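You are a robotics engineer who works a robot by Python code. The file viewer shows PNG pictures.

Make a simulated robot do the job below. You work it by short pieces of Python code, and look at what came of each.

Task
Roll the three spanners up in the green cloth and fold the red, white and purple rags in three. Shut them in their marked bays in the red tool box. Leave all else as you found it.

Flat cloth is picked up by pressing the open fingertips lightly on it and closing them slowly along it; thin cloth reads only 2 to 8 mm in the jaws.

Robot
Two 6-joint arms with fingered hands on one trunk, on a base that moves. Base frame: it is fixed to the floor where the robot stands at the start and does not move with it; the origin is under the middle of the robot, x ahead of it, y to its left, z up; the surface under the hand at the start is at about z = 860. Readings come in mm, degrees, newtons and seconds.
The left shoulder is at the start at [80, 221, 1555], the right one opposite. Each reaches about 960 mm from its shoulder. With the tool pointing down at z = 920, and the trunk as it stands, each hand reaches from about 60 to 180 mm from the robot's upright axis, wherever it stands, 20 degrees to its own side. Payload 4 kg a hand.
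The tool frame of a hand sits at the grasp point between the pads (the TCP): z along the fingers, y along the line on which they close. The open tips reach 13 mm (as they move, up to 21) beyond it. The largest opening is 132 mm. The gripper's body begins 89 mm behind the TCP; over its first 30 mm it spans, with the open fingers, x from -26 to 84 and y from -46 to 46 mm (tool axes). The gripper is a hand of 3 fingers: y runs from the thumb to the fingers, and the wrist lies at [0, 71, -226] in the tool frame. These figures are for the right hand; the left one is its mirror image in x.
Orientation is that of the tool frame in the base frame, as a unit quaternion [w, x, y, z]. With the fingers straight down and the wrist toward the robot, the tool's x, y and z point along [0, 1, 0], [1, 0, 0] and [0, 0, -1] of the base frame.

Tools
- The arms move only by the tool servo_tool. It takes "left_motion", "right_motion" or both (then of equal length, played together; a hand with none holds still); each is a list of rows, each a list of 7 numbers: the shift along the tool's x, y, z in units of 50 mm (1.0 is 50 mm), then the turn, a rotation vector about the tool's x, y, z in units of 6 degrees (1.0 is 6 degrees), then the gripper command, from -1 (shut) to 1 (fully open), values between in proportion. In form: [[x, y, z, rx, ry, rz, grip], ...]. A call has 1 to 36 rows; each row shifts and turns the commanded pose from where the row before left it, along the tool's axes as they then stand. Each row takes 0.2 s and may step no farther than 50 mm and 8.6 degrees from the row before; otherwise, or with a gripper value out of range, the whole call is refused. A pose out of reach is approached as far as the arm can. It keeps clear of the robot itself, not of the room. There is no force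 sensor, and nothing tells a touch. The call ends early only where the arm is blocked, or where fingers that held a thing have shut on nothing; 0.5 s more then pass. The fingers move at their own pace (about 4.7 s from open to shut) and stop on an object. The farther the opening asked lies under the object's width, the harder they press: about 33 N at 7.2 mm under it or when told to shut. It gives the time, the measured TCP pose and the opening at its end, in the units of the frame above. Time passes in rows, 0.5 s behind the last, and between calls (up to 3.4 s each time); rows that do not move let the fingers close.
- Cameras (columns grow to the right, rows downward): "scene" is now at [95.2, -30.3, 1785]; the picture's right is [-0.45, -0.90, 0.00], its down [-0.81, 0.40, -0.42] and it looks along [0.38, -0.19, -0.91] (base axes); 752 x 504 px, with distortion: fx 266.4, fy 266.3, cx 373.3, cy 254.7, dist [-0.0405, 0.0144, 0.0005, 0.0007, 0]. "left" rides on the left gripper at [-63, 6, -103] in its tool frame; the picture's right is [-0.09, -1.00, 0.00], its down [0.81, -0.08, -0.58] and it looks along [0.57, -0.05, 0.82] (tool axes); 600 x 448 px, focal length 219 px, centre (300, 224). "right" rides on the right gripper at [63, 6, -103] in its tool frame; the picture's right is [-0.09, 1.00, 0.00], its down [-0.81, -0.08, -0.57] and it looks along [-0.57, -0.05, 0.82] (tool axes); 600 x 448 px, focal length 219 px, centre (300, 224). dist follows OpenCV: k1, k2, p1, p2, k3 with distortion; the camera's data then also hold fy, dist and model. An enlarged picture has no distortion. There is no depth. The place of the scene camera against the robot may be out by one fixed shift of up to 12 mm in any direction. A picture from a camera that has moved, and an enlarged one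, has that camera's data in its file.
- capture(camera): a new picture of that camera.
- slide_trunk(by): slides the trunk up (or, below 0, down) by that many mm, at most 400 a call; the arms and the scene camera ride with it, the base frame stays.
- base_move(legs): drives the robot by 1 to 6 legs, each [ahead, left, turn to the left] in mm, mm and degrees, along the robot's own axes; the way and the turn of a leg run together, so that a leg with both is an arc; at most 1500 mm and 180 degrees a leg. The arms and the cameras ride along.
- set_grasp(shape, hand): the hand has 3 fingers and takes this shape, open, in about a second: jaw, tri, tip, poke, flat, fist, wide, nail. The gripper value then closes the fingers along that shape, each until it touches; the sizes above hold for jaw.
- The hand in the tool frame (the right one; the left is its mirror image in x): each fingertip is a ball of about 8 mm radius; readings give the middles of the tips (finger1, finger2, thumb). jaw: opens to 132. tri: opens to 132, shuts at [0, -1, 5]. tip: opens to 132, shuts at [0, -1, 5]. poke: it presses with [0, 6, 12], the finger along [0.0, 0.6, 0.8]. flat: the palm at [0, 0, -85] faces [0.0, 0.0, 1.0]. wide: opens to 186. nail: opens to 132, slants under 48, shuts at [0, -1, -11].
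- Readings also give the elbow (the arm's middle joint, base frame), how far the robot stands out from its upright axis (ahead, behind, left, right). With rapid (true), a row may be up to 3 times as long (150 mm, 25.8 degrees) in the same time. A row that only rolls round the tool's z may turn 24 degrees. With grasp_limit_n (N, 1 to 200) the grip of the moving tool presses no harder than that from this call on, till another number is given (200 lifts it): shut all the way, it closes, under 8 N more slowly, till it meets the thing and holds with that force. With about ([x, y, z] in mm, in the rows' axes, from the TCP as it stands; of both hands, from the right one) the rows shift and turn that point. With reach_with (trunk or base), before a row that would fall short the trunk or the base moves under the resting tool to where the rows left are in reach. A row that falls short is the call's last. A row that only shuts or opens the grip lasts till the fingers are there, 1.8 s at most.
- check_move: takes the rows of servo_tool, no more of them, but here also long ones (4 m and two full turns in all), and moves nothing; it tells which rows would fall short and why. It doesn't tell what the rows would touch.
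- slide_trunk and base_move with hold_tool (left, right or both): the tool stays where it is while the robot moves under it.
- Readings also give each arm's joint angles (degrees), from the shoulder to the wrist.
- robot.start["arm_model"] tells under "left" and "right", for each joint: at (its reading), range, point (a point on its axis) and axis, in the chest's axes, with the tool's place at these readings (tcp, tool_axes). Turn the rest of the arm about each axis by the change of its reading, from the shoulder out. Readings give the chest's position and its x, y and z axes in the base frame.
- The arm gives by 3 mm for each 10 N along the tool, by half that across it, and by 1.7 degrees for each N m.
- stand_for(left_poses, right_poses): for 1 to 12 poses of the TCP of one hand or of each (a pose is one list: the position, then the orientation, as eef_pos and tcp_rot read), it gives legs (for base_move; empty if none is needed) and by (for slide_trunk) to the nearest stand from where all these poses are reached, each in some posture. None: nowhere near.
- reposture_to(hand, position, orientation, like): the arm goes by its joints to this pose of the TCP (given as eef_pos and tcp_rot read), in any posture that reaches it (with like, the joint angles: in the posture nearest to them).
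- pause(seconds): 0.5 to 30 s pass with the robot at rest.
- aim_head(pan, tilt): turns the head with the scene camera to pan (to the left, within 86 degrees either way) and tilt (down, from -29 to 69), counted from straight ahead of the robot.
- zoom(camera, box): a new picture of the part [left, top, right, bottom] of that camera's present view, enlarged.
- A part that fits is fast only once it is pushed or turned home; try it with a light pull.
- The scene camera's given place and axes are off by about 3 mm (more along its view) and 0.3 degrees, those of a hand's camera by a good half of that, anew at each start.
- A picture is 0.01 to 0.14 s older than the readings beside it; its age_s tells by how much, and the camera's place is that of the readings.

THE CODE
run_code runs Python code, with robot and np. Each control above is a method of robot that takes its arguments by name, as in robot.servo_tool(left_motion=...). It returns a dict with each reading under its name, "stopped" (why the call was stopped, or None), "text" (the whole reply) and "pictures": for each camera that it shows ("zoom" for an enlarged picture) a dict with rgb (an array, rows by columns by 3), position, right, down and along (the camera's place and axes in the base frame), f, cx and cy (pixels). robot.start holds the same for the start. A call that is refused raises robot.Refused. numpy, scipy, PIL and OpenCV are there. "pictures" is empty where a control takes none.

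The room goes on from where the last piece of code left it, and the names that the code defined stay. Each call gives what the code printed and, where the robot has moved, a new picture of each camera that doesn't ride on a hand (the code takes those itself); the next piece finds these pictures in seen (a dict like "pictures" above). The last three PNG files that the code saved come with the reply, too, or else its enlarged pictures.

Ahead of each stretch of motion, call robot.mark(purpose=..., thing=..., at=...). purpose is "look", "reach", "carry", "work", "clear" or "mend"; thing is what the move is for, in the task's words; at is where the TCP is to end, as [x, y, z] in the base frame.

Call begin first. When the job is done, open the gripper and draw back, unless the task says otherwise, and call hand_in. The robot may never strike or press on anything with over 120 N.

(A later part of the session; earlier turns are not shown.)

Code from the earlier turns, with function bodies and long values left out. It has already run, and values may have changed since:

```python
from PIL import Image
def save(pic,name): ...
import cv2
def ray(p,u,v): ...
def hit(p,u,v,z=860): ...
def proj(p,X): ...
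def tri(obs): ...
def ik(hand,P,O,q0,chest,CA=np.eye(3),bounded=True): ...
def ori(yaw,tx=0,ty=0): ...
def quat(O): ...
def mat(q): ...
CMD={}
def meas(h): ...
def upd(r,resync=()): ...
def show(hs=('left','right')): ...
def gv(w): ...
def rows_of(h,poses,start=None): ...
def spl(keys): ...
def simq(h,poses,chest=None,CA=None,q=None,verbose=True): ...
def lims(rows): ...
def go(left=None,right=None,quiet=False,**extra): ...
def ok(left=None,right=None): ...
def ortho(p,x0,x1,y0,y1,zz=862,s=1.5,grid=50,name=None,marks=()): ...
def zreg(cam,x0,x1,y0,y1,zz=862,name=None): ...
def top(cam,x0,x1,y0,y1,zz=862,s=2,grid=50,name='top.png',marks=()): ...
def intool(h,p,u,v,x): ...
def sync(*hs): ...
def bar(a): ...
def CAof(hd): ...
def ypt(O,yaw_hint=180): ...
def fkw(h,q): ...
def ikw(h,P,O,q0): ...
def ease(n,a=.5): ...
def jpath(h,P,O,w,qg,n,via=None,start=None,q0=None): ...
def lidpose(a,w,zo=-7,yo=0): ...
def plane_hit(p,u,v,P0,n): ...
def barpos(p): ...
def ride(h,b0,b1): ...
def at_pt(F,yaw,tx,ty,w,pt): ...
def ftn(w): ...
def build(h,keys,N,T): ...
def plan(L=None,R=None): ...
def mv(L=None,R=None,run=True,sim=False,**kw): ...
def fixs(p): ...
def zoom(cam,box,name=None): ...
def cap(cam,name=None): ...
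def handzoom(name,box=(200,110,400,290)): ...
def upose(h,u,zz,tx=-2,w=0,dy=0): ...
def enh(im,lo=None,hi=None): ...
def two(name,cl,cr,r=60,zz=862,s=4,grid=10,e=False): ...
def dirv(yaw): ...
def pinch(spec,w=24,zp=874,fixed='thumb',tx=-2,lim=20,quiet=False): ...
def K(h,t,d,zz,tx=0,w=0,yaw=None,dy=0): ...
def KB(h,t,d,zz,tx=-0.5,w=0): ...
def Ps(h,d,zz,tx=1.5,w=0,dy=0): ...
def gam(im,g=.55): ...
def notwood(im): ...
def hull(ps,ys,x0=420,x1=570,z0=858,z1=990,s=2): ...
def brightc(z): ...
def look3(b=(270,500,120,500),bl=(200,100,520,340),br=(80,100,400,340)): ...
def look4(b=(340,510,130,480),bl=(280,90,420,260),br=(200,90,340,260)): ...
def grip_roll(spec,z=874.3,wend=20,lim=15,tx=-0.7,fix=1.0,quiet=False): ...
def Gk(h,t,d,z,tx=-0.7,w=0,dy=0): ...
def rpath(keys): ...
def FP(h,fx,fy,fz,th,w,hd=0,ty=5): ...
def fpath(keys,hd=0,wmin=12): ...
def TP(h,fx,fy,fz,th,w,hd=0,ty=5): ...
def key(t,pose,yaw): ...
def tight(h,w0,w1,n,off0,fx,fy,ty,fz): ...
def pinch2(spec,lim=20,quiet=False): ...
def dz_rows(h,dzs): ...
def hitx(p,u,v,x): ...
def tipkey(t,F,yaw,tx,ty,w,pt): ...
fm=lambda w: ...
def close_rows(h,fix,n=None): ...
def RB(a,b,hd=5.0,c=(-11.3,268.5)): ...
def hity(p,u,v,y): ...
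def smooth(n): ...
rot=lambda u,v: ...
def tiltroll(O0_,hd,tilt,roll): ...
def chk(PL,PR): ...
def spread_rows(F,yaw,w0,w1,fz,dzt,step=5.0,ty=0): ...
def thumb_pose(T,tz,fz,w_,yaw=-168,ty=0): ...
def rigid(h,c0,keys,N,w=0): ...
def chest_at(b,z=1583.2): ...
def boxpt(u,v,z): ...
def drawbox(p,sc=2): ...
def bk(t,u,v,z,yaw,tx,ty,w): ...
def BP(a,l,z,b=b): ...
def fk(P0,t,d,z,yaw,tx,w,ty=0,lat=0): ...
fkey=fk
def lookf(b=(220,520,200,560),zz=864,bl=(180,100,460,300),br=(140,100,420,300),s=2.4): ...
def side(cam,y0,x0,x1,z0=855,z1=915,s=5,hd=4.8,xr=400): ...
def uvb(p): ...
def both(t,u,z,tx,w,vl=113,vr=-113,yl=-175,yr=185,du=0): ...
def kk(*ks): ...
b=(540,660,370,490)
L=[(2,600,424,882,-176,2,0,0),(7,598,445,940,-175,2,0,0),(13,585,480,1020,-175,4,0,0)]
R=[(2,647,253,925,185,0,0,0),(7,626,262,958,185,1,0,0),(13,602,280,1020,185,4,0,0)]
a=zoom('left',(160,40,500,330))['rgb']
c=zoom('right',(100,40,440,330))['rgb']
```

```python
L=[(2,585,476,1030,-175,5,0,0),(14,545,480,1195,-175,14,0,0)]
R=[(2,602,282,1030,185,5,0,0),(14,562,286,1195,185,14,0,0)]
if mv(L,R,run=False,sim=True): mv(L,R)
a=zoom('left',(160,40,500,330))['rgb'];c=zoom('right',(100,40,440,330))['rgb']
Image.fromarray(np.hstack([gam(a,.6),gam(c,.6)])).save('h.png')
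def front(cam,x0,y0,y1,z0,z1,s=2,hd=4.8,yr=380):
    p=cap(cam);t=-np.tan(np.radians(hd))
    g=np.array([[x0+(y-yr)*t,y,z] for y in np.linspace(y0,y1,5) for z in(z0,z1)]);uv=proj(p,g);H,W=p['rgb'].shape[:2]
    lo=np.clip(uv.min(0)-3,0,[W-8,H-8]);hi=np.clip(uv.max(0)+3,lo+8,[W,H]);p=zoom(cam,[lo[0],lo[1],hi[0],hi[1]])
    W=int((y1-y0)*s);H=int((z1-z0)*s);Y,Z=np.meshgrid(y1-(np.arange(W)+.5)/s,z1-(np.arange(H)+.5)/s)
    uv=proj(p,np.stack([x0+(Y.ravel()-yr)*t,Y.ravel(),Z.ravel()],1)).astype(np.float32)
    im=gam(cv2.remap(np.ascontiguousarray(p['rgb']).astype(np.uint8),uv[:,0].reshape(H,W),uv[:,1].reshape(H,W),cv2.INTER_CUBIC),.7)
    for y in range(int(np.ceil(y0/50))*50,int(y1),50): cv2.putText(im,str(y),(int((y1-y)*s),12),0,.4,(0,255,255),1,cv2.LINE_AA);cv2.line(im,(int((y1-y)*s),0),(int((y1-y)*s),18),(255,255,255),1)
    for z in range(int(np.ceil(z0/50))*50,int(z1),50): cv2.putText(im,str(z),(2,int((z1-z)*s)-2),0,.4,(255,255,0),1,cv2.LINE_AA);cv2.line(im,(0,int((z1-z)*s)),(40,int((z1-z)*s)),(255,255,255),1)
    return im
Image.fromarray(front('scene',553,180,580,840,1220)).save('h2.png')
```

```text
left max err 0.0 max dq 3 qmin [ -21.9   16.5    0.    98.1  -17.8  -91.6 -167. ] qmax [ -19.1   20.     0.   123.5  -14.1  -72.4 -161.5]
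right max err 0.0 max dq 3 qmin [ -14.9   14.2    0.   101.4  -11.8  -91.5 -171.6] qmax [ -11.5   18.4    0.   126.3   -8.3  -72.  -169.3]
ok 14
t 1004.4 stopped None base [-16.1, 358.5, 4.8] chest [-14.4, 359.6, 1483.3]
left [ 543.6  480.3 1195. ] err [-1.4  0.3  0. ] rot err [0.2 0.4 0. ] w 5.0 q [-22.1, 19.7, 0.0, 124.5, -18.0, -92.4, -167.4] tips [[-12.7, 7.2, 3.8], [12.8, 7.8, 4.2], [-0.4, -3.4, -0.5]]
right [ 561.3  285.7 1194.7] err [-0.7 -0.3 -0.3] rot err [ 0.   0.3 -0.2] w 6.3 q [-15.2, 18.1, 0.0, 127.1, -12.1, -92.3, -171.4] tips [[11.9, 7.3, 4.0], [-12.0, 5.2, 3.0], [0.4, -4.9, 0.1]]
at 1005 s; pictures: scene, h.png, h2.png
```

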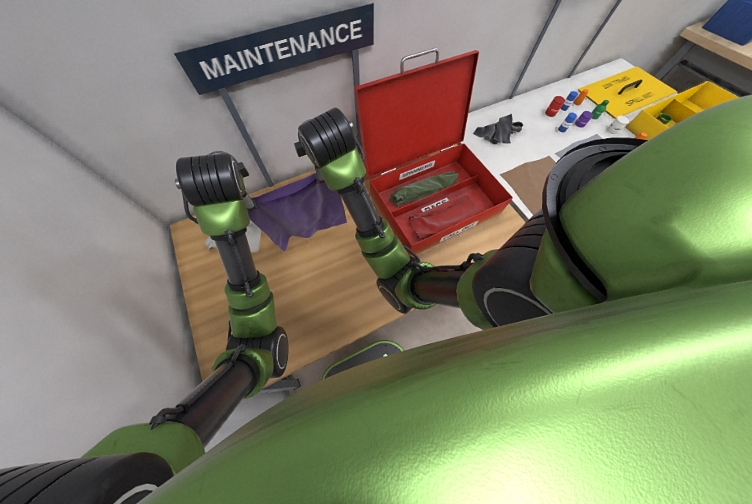

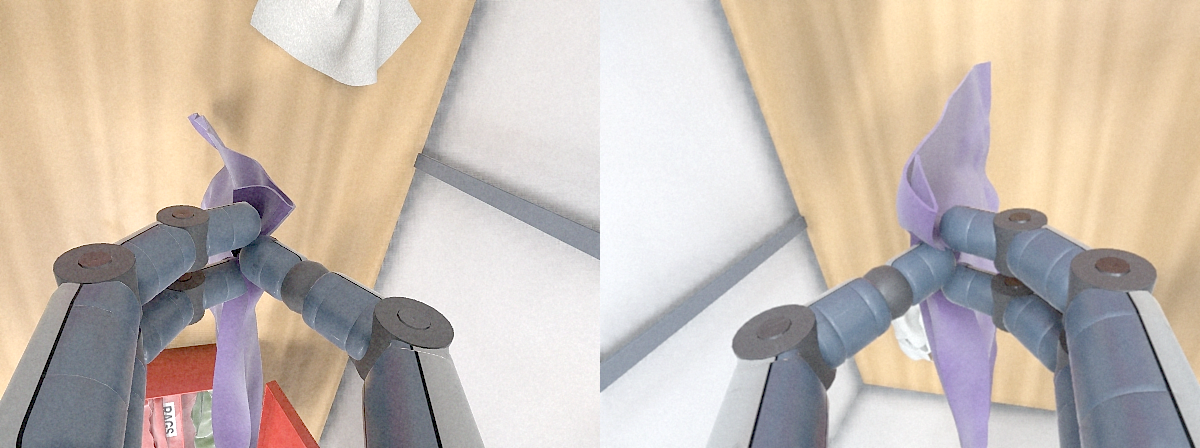

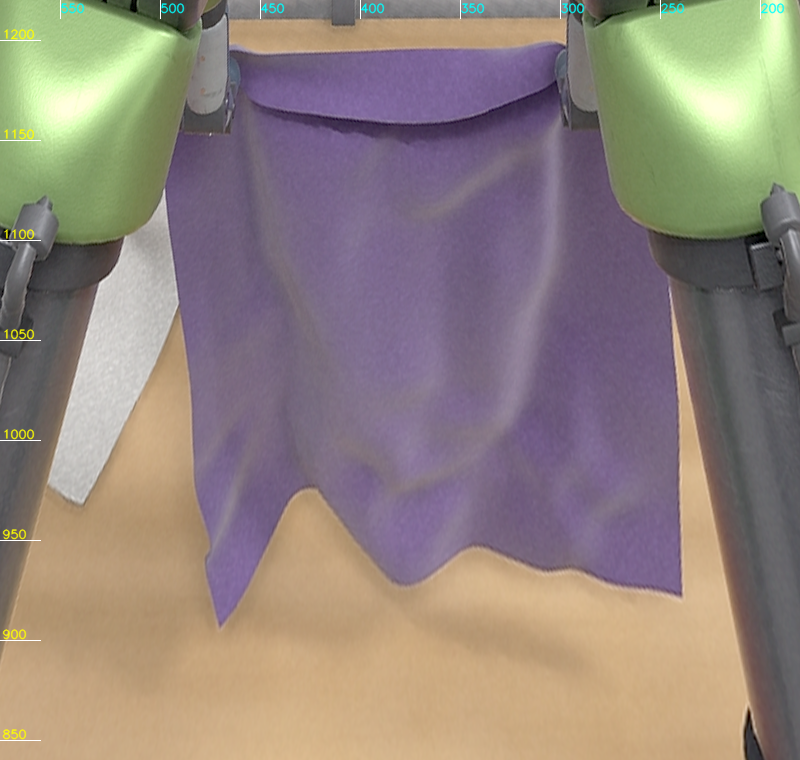

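```python
RL0=CMD['left'][0].copy();RR0=CMD['right'][0].copy()
ks=[(4,-6,1140,12),(9,-58,1066,12),(14,-138,988,14),(19,-220,924,16),(22,-256,903,16)]
L=[fkey(RL0,t,d,z,-175,tx,0) for t,d,z,tx in ks];R=[fkey(RR0,t,d,z,185,tx,0) for t,d,z,tx in ks]
if mv(L,R,run=False,sim=True): mv(L,R)
lookf(b=(260,620,180,560),bl=(200,60,560,340),br=(40,60,400,340),s=2.3)
```

```text
left max err 0.0 max dq 5 qmin [ -54.4  -30.7    0.   120.1  -50.6  -90.2 -166.5] qmax [ -21.7   18.8    0.   124.4  -17.2  -58.1 -111.1]
right max err 0.0 max dq 5 qmin [ -42.5  -36.7    0.   123.   -47.   -90.1 -171.2] qmax [ -14.8   17.2    0.   127.3  -11.4  -48.3 -118.2]
ok 22
t 1012.2 stopped None base [-16.0, 358.5, 4.8] chest [-17.6, 359.5, 1483.3]
left [289.4 458.5 902.2] err [-0.5 -0.1 -0.8] rot err [-0.1 -0.1  0.1] w 5.0 q [-55.1, -31.0, 0.0, 120.1, -51.2, -61.3, -110.3] tips [[-12.7, 7.2, 3.8], [12.8, 7.8, 4.2], [-0.4, -3.4, -0.5]]
right [305.9 265.2 902.7] err [-1.   0.6 -0.3] rot err [-0.   0.  -0.2] w 6.2 q [-43.6, -36.8, 0.0, 123.1, -47.6, -50.6, -117.1] tips [[11.9, 7.3, 4.0], [-12.0, 5.2, 3.0], [0.4, -4.9, 0.1]]
at 1012 s; pictures: scene, h.png, o2.png
```

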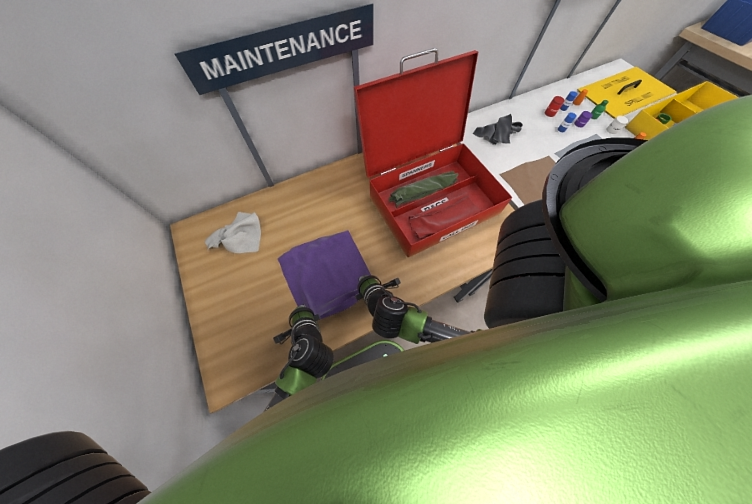

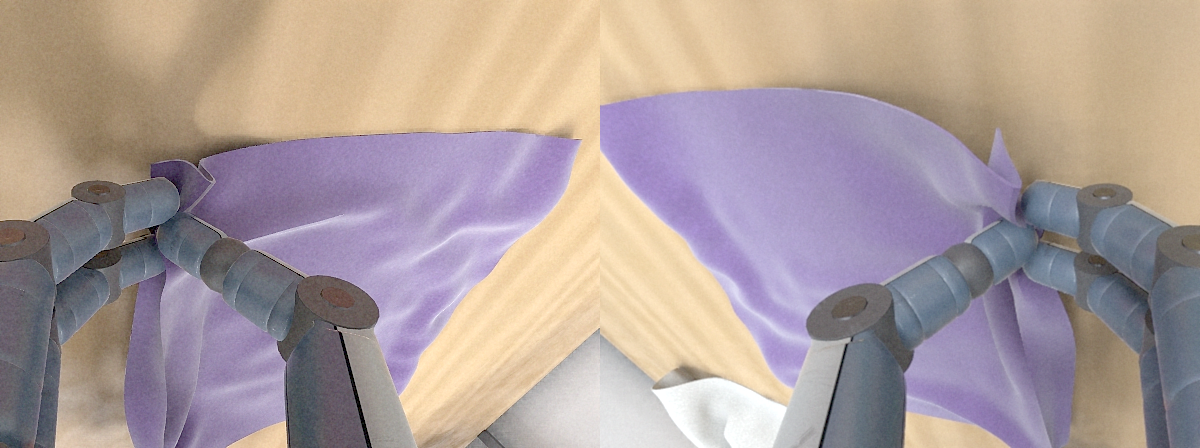

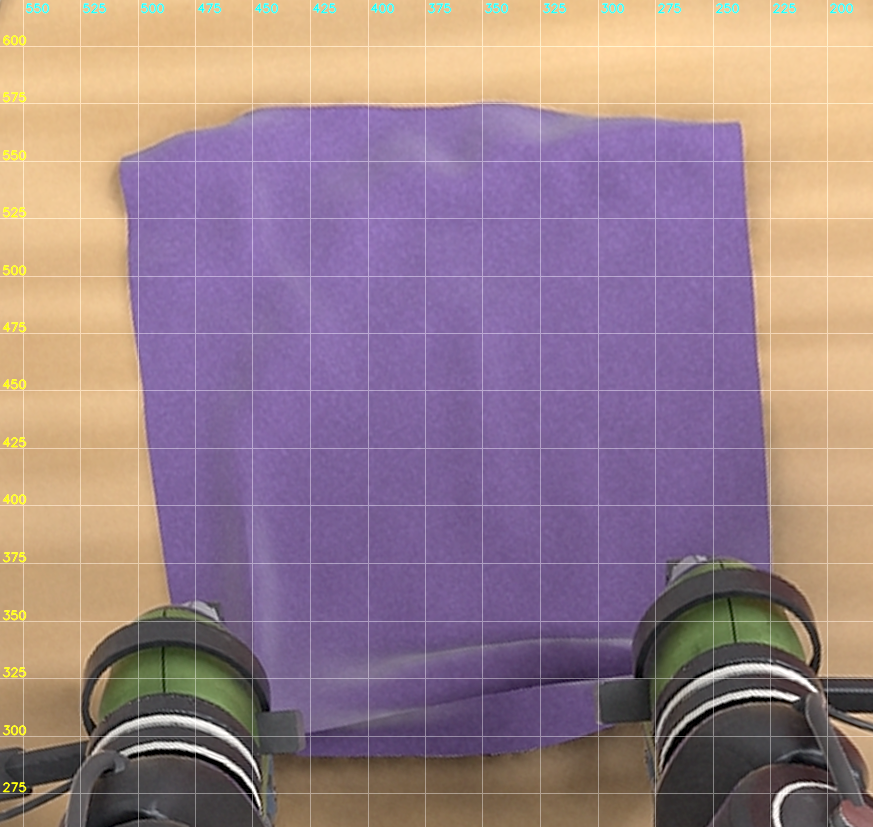

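```python
robot.mark(purpose='work',thing='purple rag, near third',at=[413,469,886])
RL0=CMD['left'][0].copy();RR0=CMD['right'][0].copy()
ks=[(4,24,908,-2),(8,60,910,-16),(12,98,903,-22),(16,122,887,-22)]
L=[fkey(RL0,t,d,z,-175,tx,0) for t,d,z,tx in ks];R=[fkey(RR0,t,d,z,185,tx,0) for t,d,z,tx in ks]
if mv(L,R,run=False,sim=True): mv(L,R)
lookf(b=(300,620,180,560),bl=(150,70,450,300),br=(150,70,450,300),s=2.3)
```

```text
left max err 0.0 max dq 10 qmin [ -48.6  -28.4    0.    93.9  -42.   -84.8 -158.4] qmax [ -21.3    3.9    0.   120.9   -6.6  -61.  -120.6]
right max err 0.0 max dq 13 qmin [ -36.7  -33.9    0.    96.5  -36.3  -84.1 -165.7] qmax [ -14.6    1.8    0.   123.8   -4.4  -51.2 -130.3]
ok 16
t 1016.1 stopped None base [-16.0, 358.5, 4.8] chest [-15.4, 359.6, 1483.3]
left [411.6 469.2 886. ] err [ 0.1  0.4 -1. ] rot err [ 0.  -0.3  0.3] w 4.8 q [-21.6, 2.9, 0.0, 95.4, -7.0, -81.3, -157.9] tips [[-12.1, 6.7, 3.7], [12.8, 7.8, 4.2], [-0.4, -3.4, -0.5]]
right [428.6 275.3 886.9] err [ 0.1  0.5 -0.1] rot err [ 0.  -0.2 -0.1] w 6.2 q [-14.9, 0.8, 0.0, 97.9, -4.6, -81.0, -165.1] tips [[11.9, 7.3, 4.0], [-12.0, 5.2, 3.0], [0.4, -4.9, 0.1]]
at 1016 s; pictures: scene, h.png, o2.png
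```

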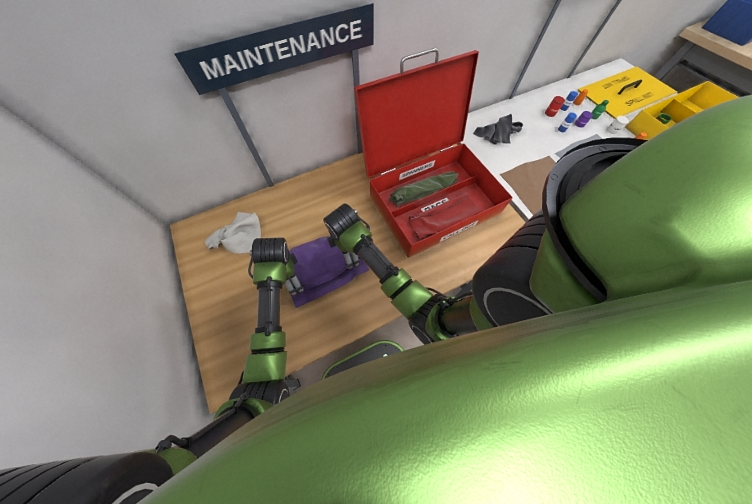

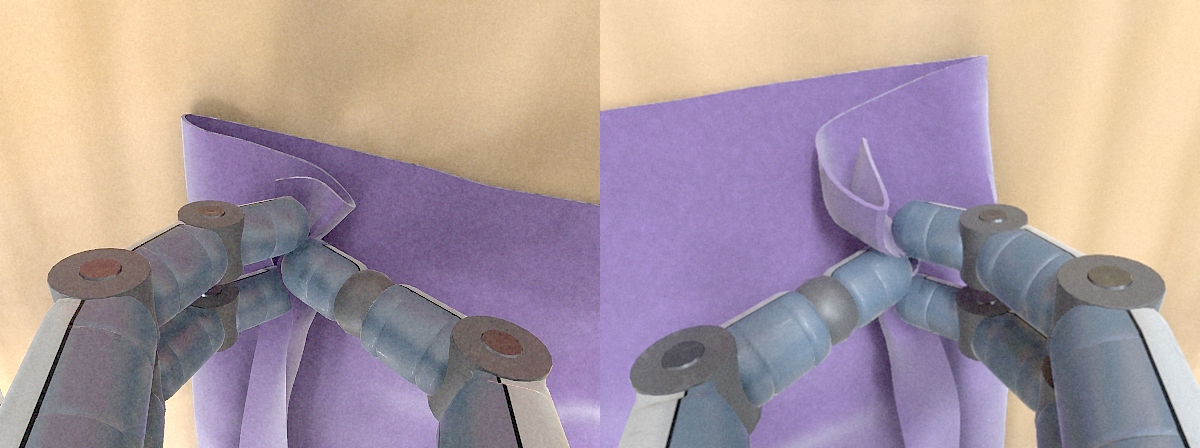

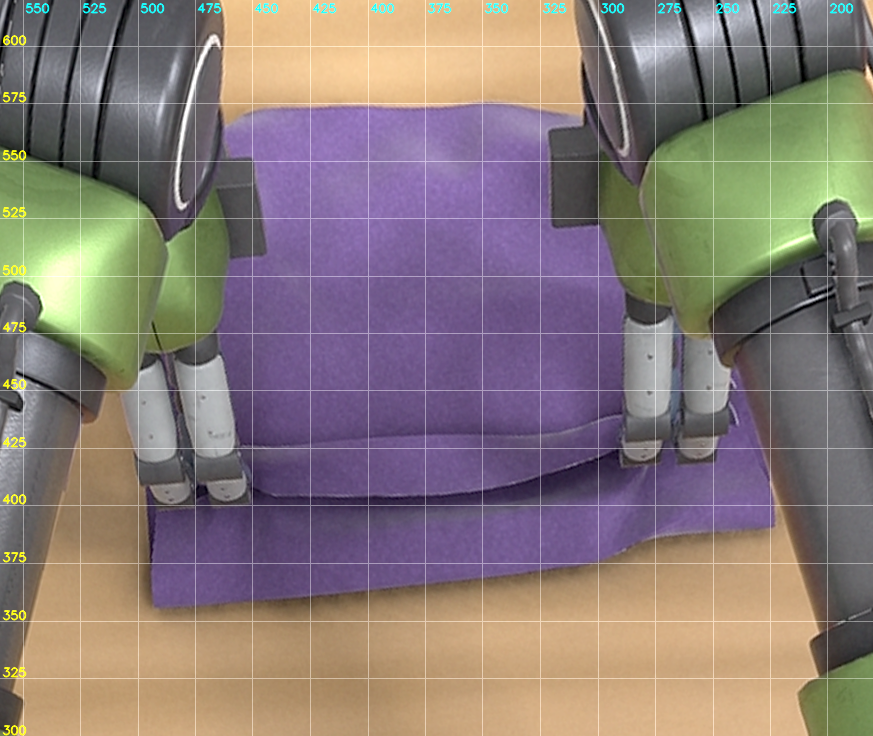

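```python
L=[fkey(RL0,4,112,903,-175,-34,0),fkey(RL0,7,106,903,-175,-43,0),fkey(RL0,10,116,897,-175,-47,0)]
R=[fkey(RR0,4,100,906,185,-34,0),fkey(RR0,7,84,906,185,-43,0),fkey(RR0,10,98,897,185,-47,0)]
if mv(L,R,run=False,sim=True): mv(L,R)
lookf(b=(300,620,180,560),bl=(150,70,450,300),br=(150,70,450,300),s=2.3)
```

```text
left max err 0.0 max dq 3 qmin [ -20.9    5.1    0.    72.6   -5.4  -97.7 -162.2] qmax [ -17.4   17.7    0.    93.4    2.1  -84.6 -159. ]
right max err 0.0 max dq 4 qmin [ -14.4    2.6    0.    79.3   -3.6 -100.  -167.7] qmax [ -12.4   12.9    0.    96.6    1.5  -84.7 -166. ]
ok 10
t 1018.6 stopped None base [-16.0, 358.5, 4.8] chest [-13.9, 359.6, 1483.3]
left [405.8 468.6 896.4] err [ 0.3  0.3 -0.6] rot err [0.  0.1 0.2] w 4.8 q [-17.4, 16.9, 0.0, 74.0, 2.1, -97.6, -161.9] tips [[-12.1, 6.7, 3.7], [12.8, 7.8, 4.2], [-0.4, -3.4, -0.5]]
right [404.7 273.  896.5] err [ 0.1  0.2 -0.5] rot err [ 0.3 -0.  -0.2] w 6.0 q [-12.5, 12.0, 0.0, 80.8, 1.7, -99.5, -167.4] tips [[11.9, 7.3, 4.0], [-12.0, 5.2, 3.0], [0.4, -4.9, 0.1]]
at 1019 s; pictures: scene, h.png, o2.png
```

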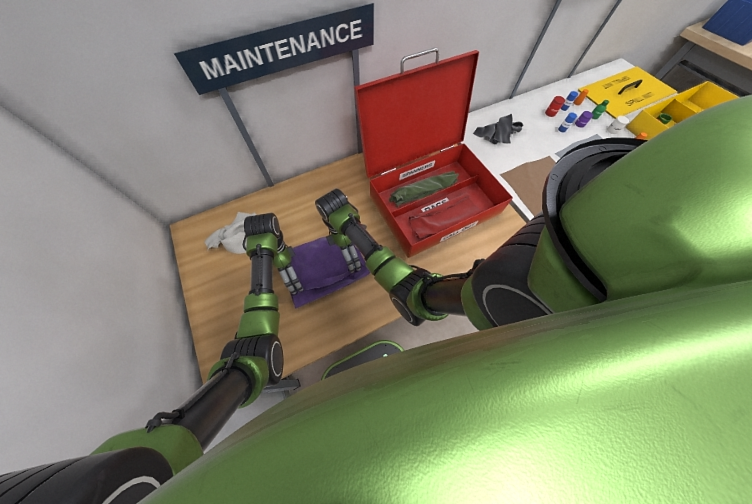

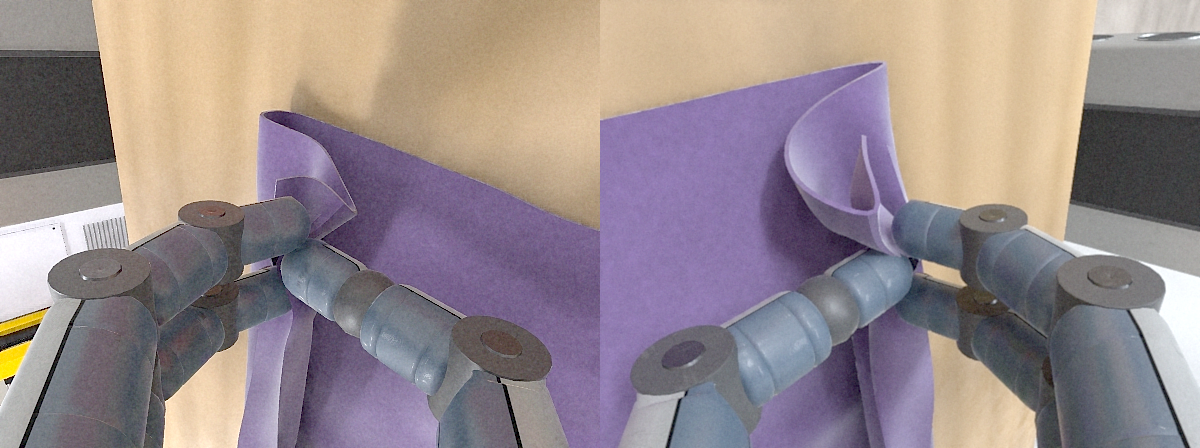

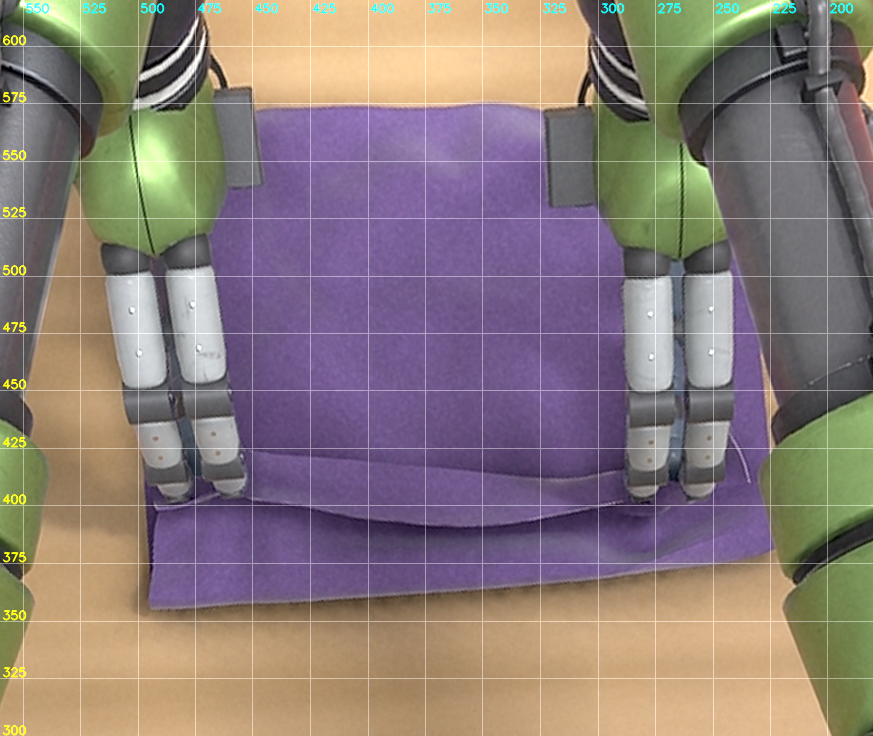

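```python
L=[fkey(RL0,2,120,898,-175,-46,8),fkey(RL0,5,124,900,-175,-40,22)]
R=[fkey(RR0,2,104,898,185,-46,8),fkey(RR0,5,110,900,185,-40,22)]
if mv(L,R,run=False): mv(L,R)
lookf(b=(300,620,180,560),bl=(150,70,450,300),br=(150,70,450,300),s=2.3)
```

```text
ok 5
t 1021.0 stopped None base [-16.0, 358.5, 4.8] chest [-14.4, 359.6, 1483.3]
left [412.7 469.7 898.7] err [-0.8  0.7 -1.3] rot err [-0.1  0.2  0.3] w 20.5 q [-18.0, 13.7, 0.0, 80.9, 0.1, -94.6, -161.4] tips [[-11.9, 19.4, 5.0], [11.4, 19.0, 6.3], [-0.8, -20.4, 4.5]]
right [416.4 274.4 899.7] err [-0.1  0.6 -0.3] rot err [ 0.1 -0.  -0.2] w 22.4 q [-12.9, 9.8, 0.0, 86.3, 0.1, -96.0, -167.1] tips [[12.1, 20.0, 5.0], [-12.1, 18.9, 4.6], [0.3, -20.9, 3.8]]
at 1021 s; pictures: scene, h.png, o2.png
```

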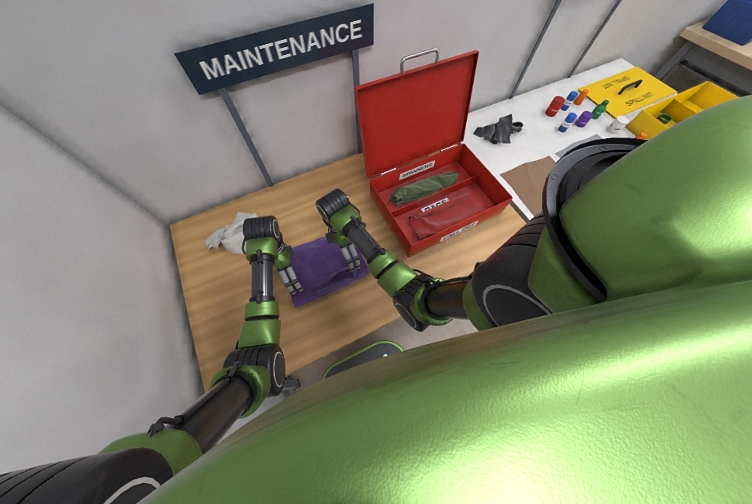

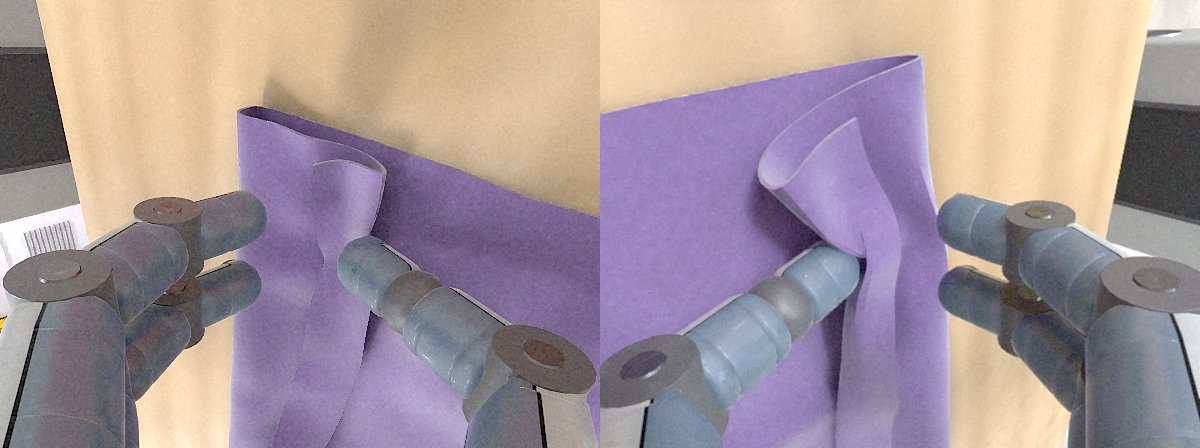

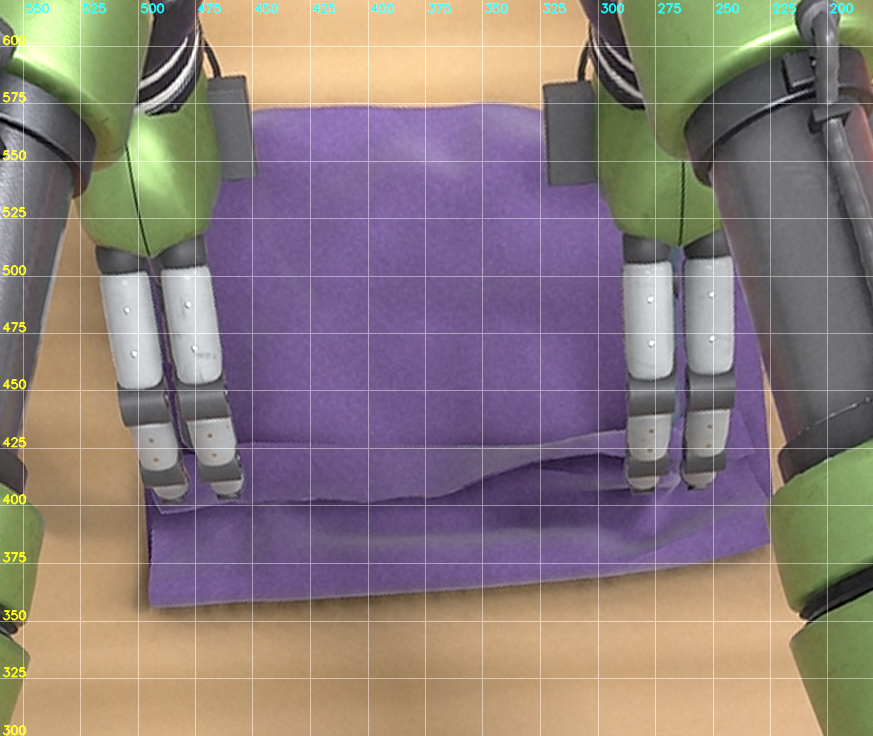

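```python
robot.mark(purpose='work',thing='purple rag, brush the hem flat',at=[468,478,887])
L=[(4,404,470,900,-175,-12,0,26),(8,400,471,890,-175,13,0,26),(9,401,471,886.8,-175,15,0,26),(19,468,477,886.8,-175,15,0,26),(22,480,478,905,-175,10,0,26)]
R=[(4,420,272,901,185,-12,0,34),(8,420,268,891,185,13,0,34),(9,421,268,887.8,185,15,0,34),(19,488,271,887.8,185,15,0,34),(22,498,272,905,185,10,0,34)]
if mv(L,R,run=False,sim=True): mv(L,R)
lookf(b=(300,620,180,560),bl=(90,70,390,300),br=(210,70,510,300),s=2.3)
```

```text
left max err 0.0 max dq 8 qmin [ -33.3  -17.7    0.    87.8  -37.4  -90.7 -160.6] qmax [ -19.3    9.8    0.   110.3   -2.4  -45.5 -132.2]
right max err 0.0 max dq 9 qmin [ -22.3  -21.1    0.    92.2  -27.7  -91.5 -166.9] qmax [ -13.5    6.3    0.   113.    -1.6  -41.  -145.4]
ok 22
t 1026.0 stopped None base [-16.0, 358.5, 4.8] chest [-15.6, 359.6, 1483.3]
left [479.3 478.8 904.4] err [-0.7  0.8 -0.6] rot err [ 0.  -0.1  0.2] w 24.1 q [-24.6, -5.5, 0.0, 103.2, -24.0, -52.8, -148.3] tips [[-11.5, 21.3, 5.6], [13.2, 20.7, 6.2], [0.1, -21.7, 3.7]]
right [497.6 272.3 904.7] err [-0.4  0.3 -0.3] rot err [0.1 0.  0.1] w 33.2 q [-16.0, -8.1, 0.0, 105.9, -15.7, -49.8, -159.4] tips [[11.1, 24.8, 5.8], [-12.0, 24.7, 4.3], [0.4, -25.6, 4.1]]
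at 1026 s; pictures: scene, h.png, o2.png
```

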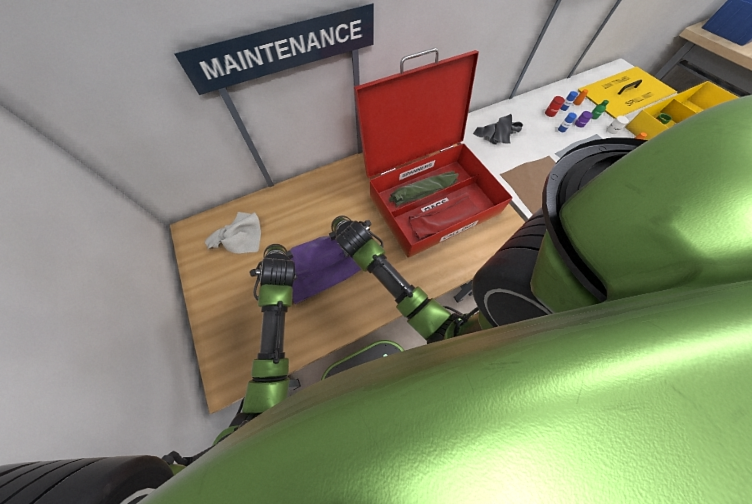

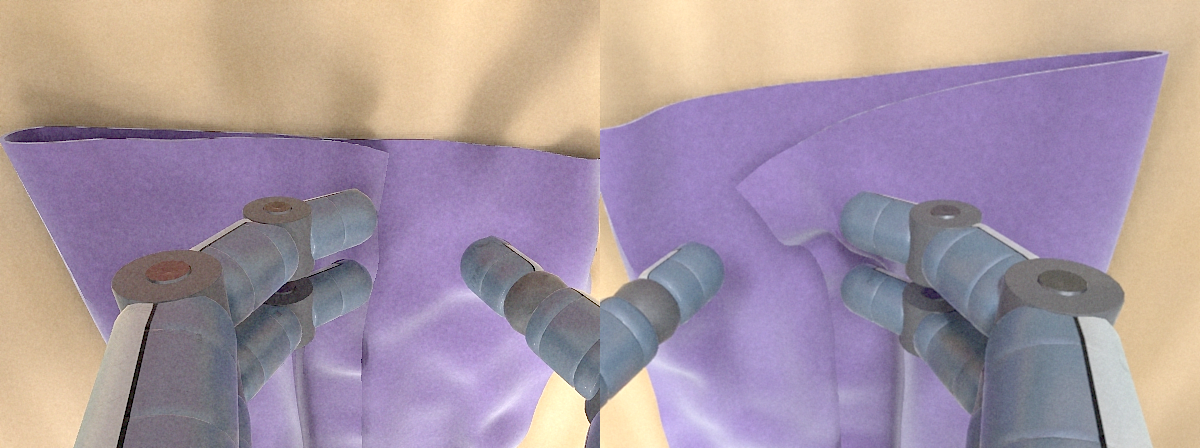

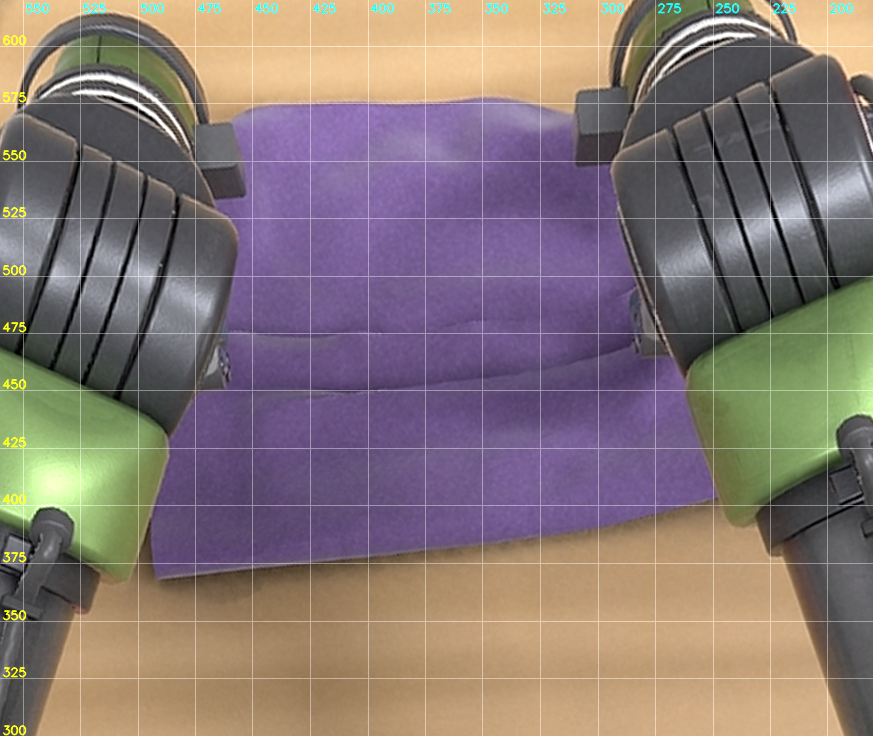

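```python
robot.mark(purpose='reach',thing='far corners of the purple rag',at=[548,483,900])
L=[(7,548,484,905,-172,-3,0,36)]
R=[(7,553,263,905,182,-3,0,36)]
if mv(L,R,run=False): mv(L,R)
lookf(b=(340,620,200,540),bl=(20,70,400,330),br=(200,70,580,330),s=2.8)
two('o.png',(520,470),(525,280),r=70,zz=864,s=4,grid=10)
```

```text
ok 7
t 1028.0 stopped None base [-16.0, 358.5, 4.8] chest [-14.1, 359.6, 1483.3]
left [547.5 484.6 903.8] err [-0.5  0.6 -1.2] rot err [ 0.   0.1 -0. ] w 33.8 q [-18.7, 11.6, 0.0, 86.5, -14.7, -63.8, -155.6] tips [[-11.9, 25.6, 5.8], [11.8, 25.9, 6.3], [-0.5, -27.0, 3.7]]
right [553.3 263.2 904.8] err [ 0.3  0.2 -0.2] rot err [ 0.1  0.  -0.2] w 34.8 q [-10.9, 7.1, 0.0, 92.5, -9.2, -63.5, -164.8] tips [[12.1, 26.1, 5.8], [-12.1, 26.4, 4.7], [0.3, -27.3, 4.4]]
at 1028 s; pictures: scene, h.png, o2.png, o.png
```

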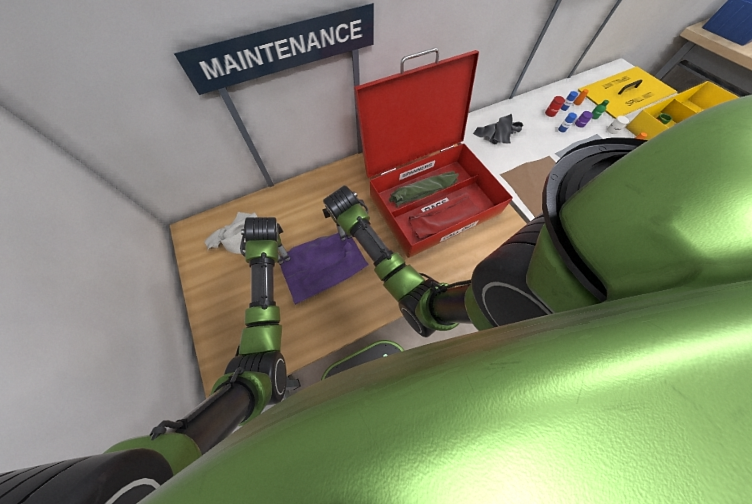

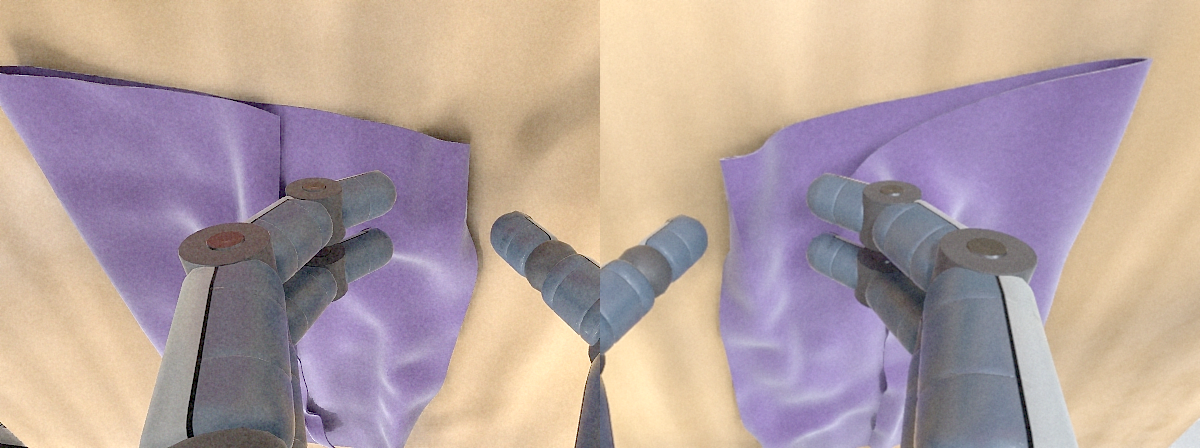

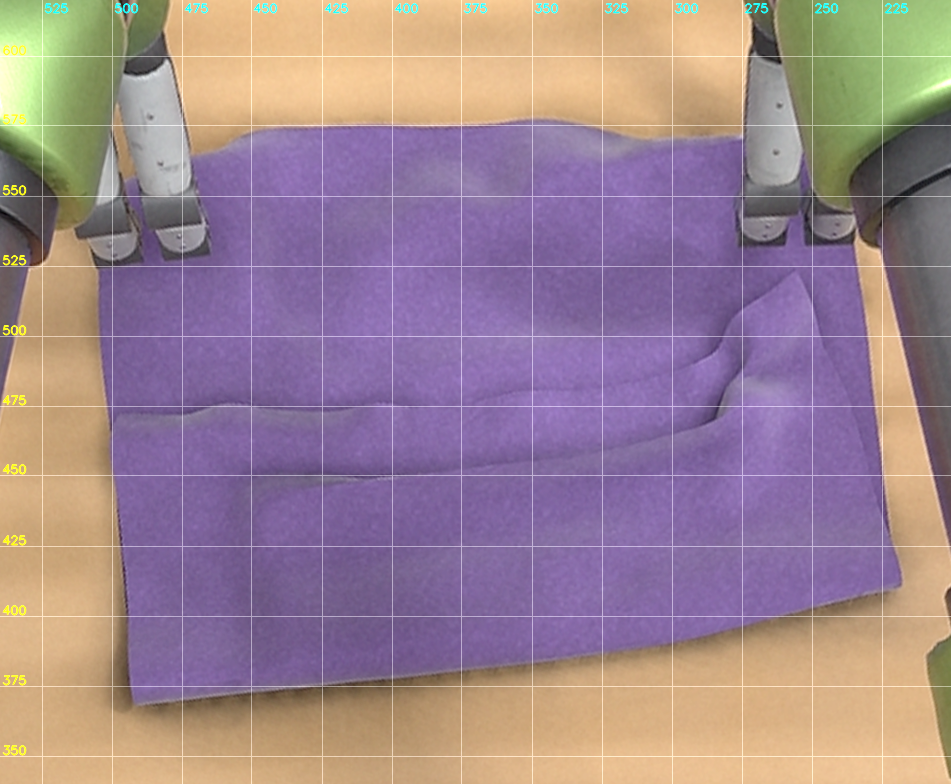

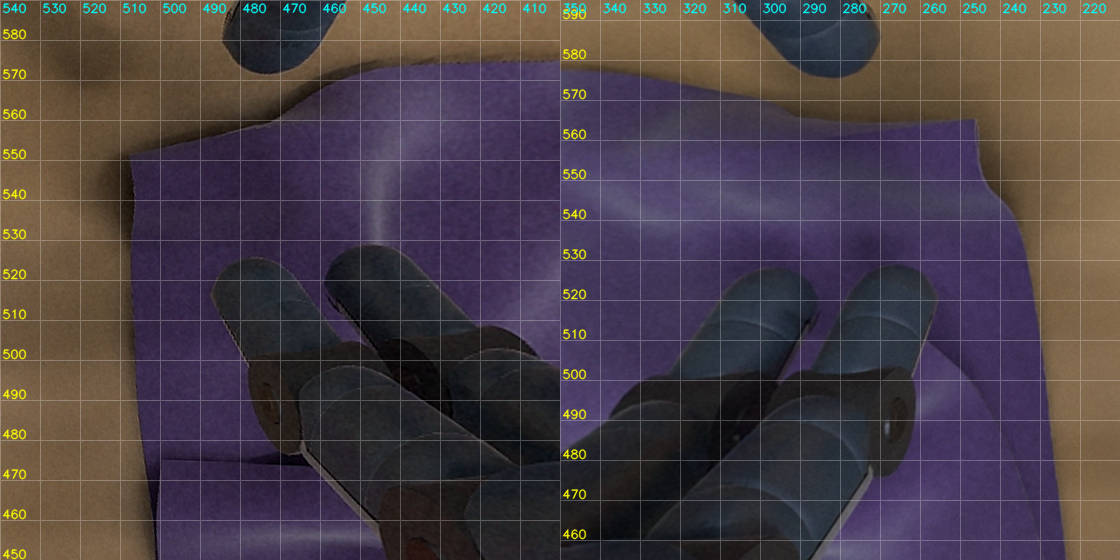

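```python
robot.mark(purpose='mend',thing='purple rag',at=[542,484,873])
mv([(2,544,484,894,-172,-4,0,30)],[(2,553,267,894,182,-4,0,29)],quiet=True)
r=pinch2({'left':dict(x=544,y=484,yaw=-172,tx=-4,ty=0,w=30,z=873.4,fix=-1),'right':dict(x=553.5,y=267,yaw=182,tx=-4,ty=0,w=29,z=872.8,fix=-1)},lim=20)
a=zoom('left',(235,115,375,245))['rgb'];c=zoom('right',(225,115,365,245))['rgb']
Image.fromarray(np.hstack([gam(a,.6),gam(c,.6)])).save('h.png')
```

```text
t 1031.7 stopped None base [-16.0, 358.5, 4.8] chest [-14.9, 359.6, 1483.3]
left [529.7 482.9 873.7] err [-0.6  0.8  0.3] rot err [-0.  -0.1 -0. ] w 11.3 q [-19.2, 9.5, 0.0, 84.3, -15.0, -60.5, -153.9] tips [[-12.0, 6.6, 1.4], [11.8, 6.6, 2.3], [-0.2, -4.9, -0.3]]
right [540.3 267.  872.9] err [0.1 0.5 0.1] rot err [-0.2  0.1 -0.1] w 8.1 q [-11.8, 6.0, 0.0, 88.6, -10.1, -59.9, -163.0] tips [[11.7, 7.4, 3.0], [-11.5, 7.4, 2.9], [-0.4, -4.8, 0.1]]
at 1032 s; pictures: scene, h.png
```

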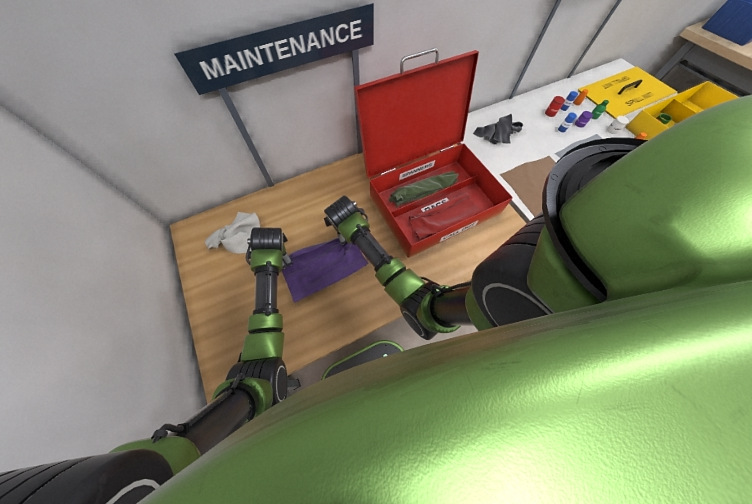

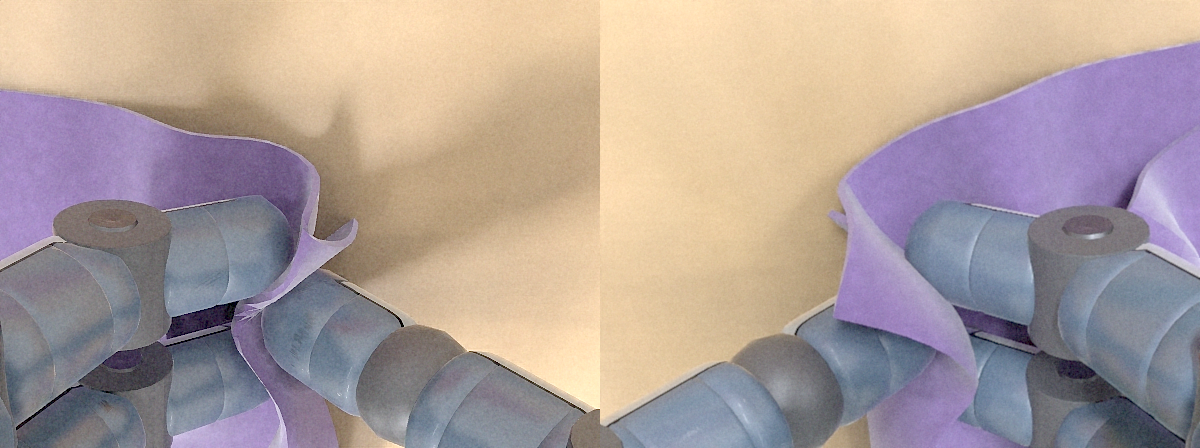

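```python
RL0=CMD['left'][0].copy();RR0=CMD['right'][0].copy()
L=[(2,529,482,884,-172,-3,0,0),(8,470,484,990,-174,2,0,0),(14,390,492,1110,-175,8,0,0),(19,352,496,1190,-175,12,0,0)]
R=[(2,540,267,884,182,-3,0,0),(8,485,270,990,184,2,0,0),(14,408,278,1110,185,8,0,0),(19,370,282,1190,185,12,0,0)]
if mv(L,R,run=False,sim=True): mv(L,R)
a=zoom('left',(120,40,460,330))['rgb'];c=zoom('right',(140,40,480,330))['rgb']
Image.fromarray(np.hstack([gam(a,.6),gam(c,.6)])).save('h.png')
Image.fromarray(front('scene',361,180,580,840,1220)).save('h2.png')
```

```text
left max err 26.7 max dq 6 qmin [ -33.3   -5.6    0.    83.8  -29.1 -108.2 -166.6] qmax [ -19.3   10.     0.   148.   -15.2  -60.6 -153.9]
right max err 28.9 max dq 5 qmin [ -32.    -7.     0.    88.6  -27.7 -108.3 -167.5] qmax [ -11.5    6.2    0.   148.    -9.7  -59.7 -163.5]
left hand would fall short: row 16, 17, 18, 19 (row 16: joint 3 at its end (1 is at the shoulder); short by 7.0 mm and 0.0 degrees; the last pose is in reach with the trunk moved by 100.0 mm; with reach_with the robot looks for a place from which the rows are in reach)
right hand would fall short: row 16, 17, 18, 19 (row 16: joint 3 at its end (1 is at the shoulder); short by 11.0 mm and 1.0 degrees; the last pose is in reach with the trunk moved by 100.0 mm; with reach_with the robot looks for a place from which the rows are in reach)
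left fingertips at the last pose, as now bent (base frame): [[343.0, 507.0, 1186.0], [345.0, 483.0, 1186.0], [355.0, 496.0, 1191.0]]
right fingertips at the last pose, as now bent (base frame): [[364.0, 270.0, 1185.0], [363.0, 294.0, 1185.0], [375.0, 283.0, 1190.0]]
NOT RUN
at 1036 s; pictures: scene, h.png, h2.png
```

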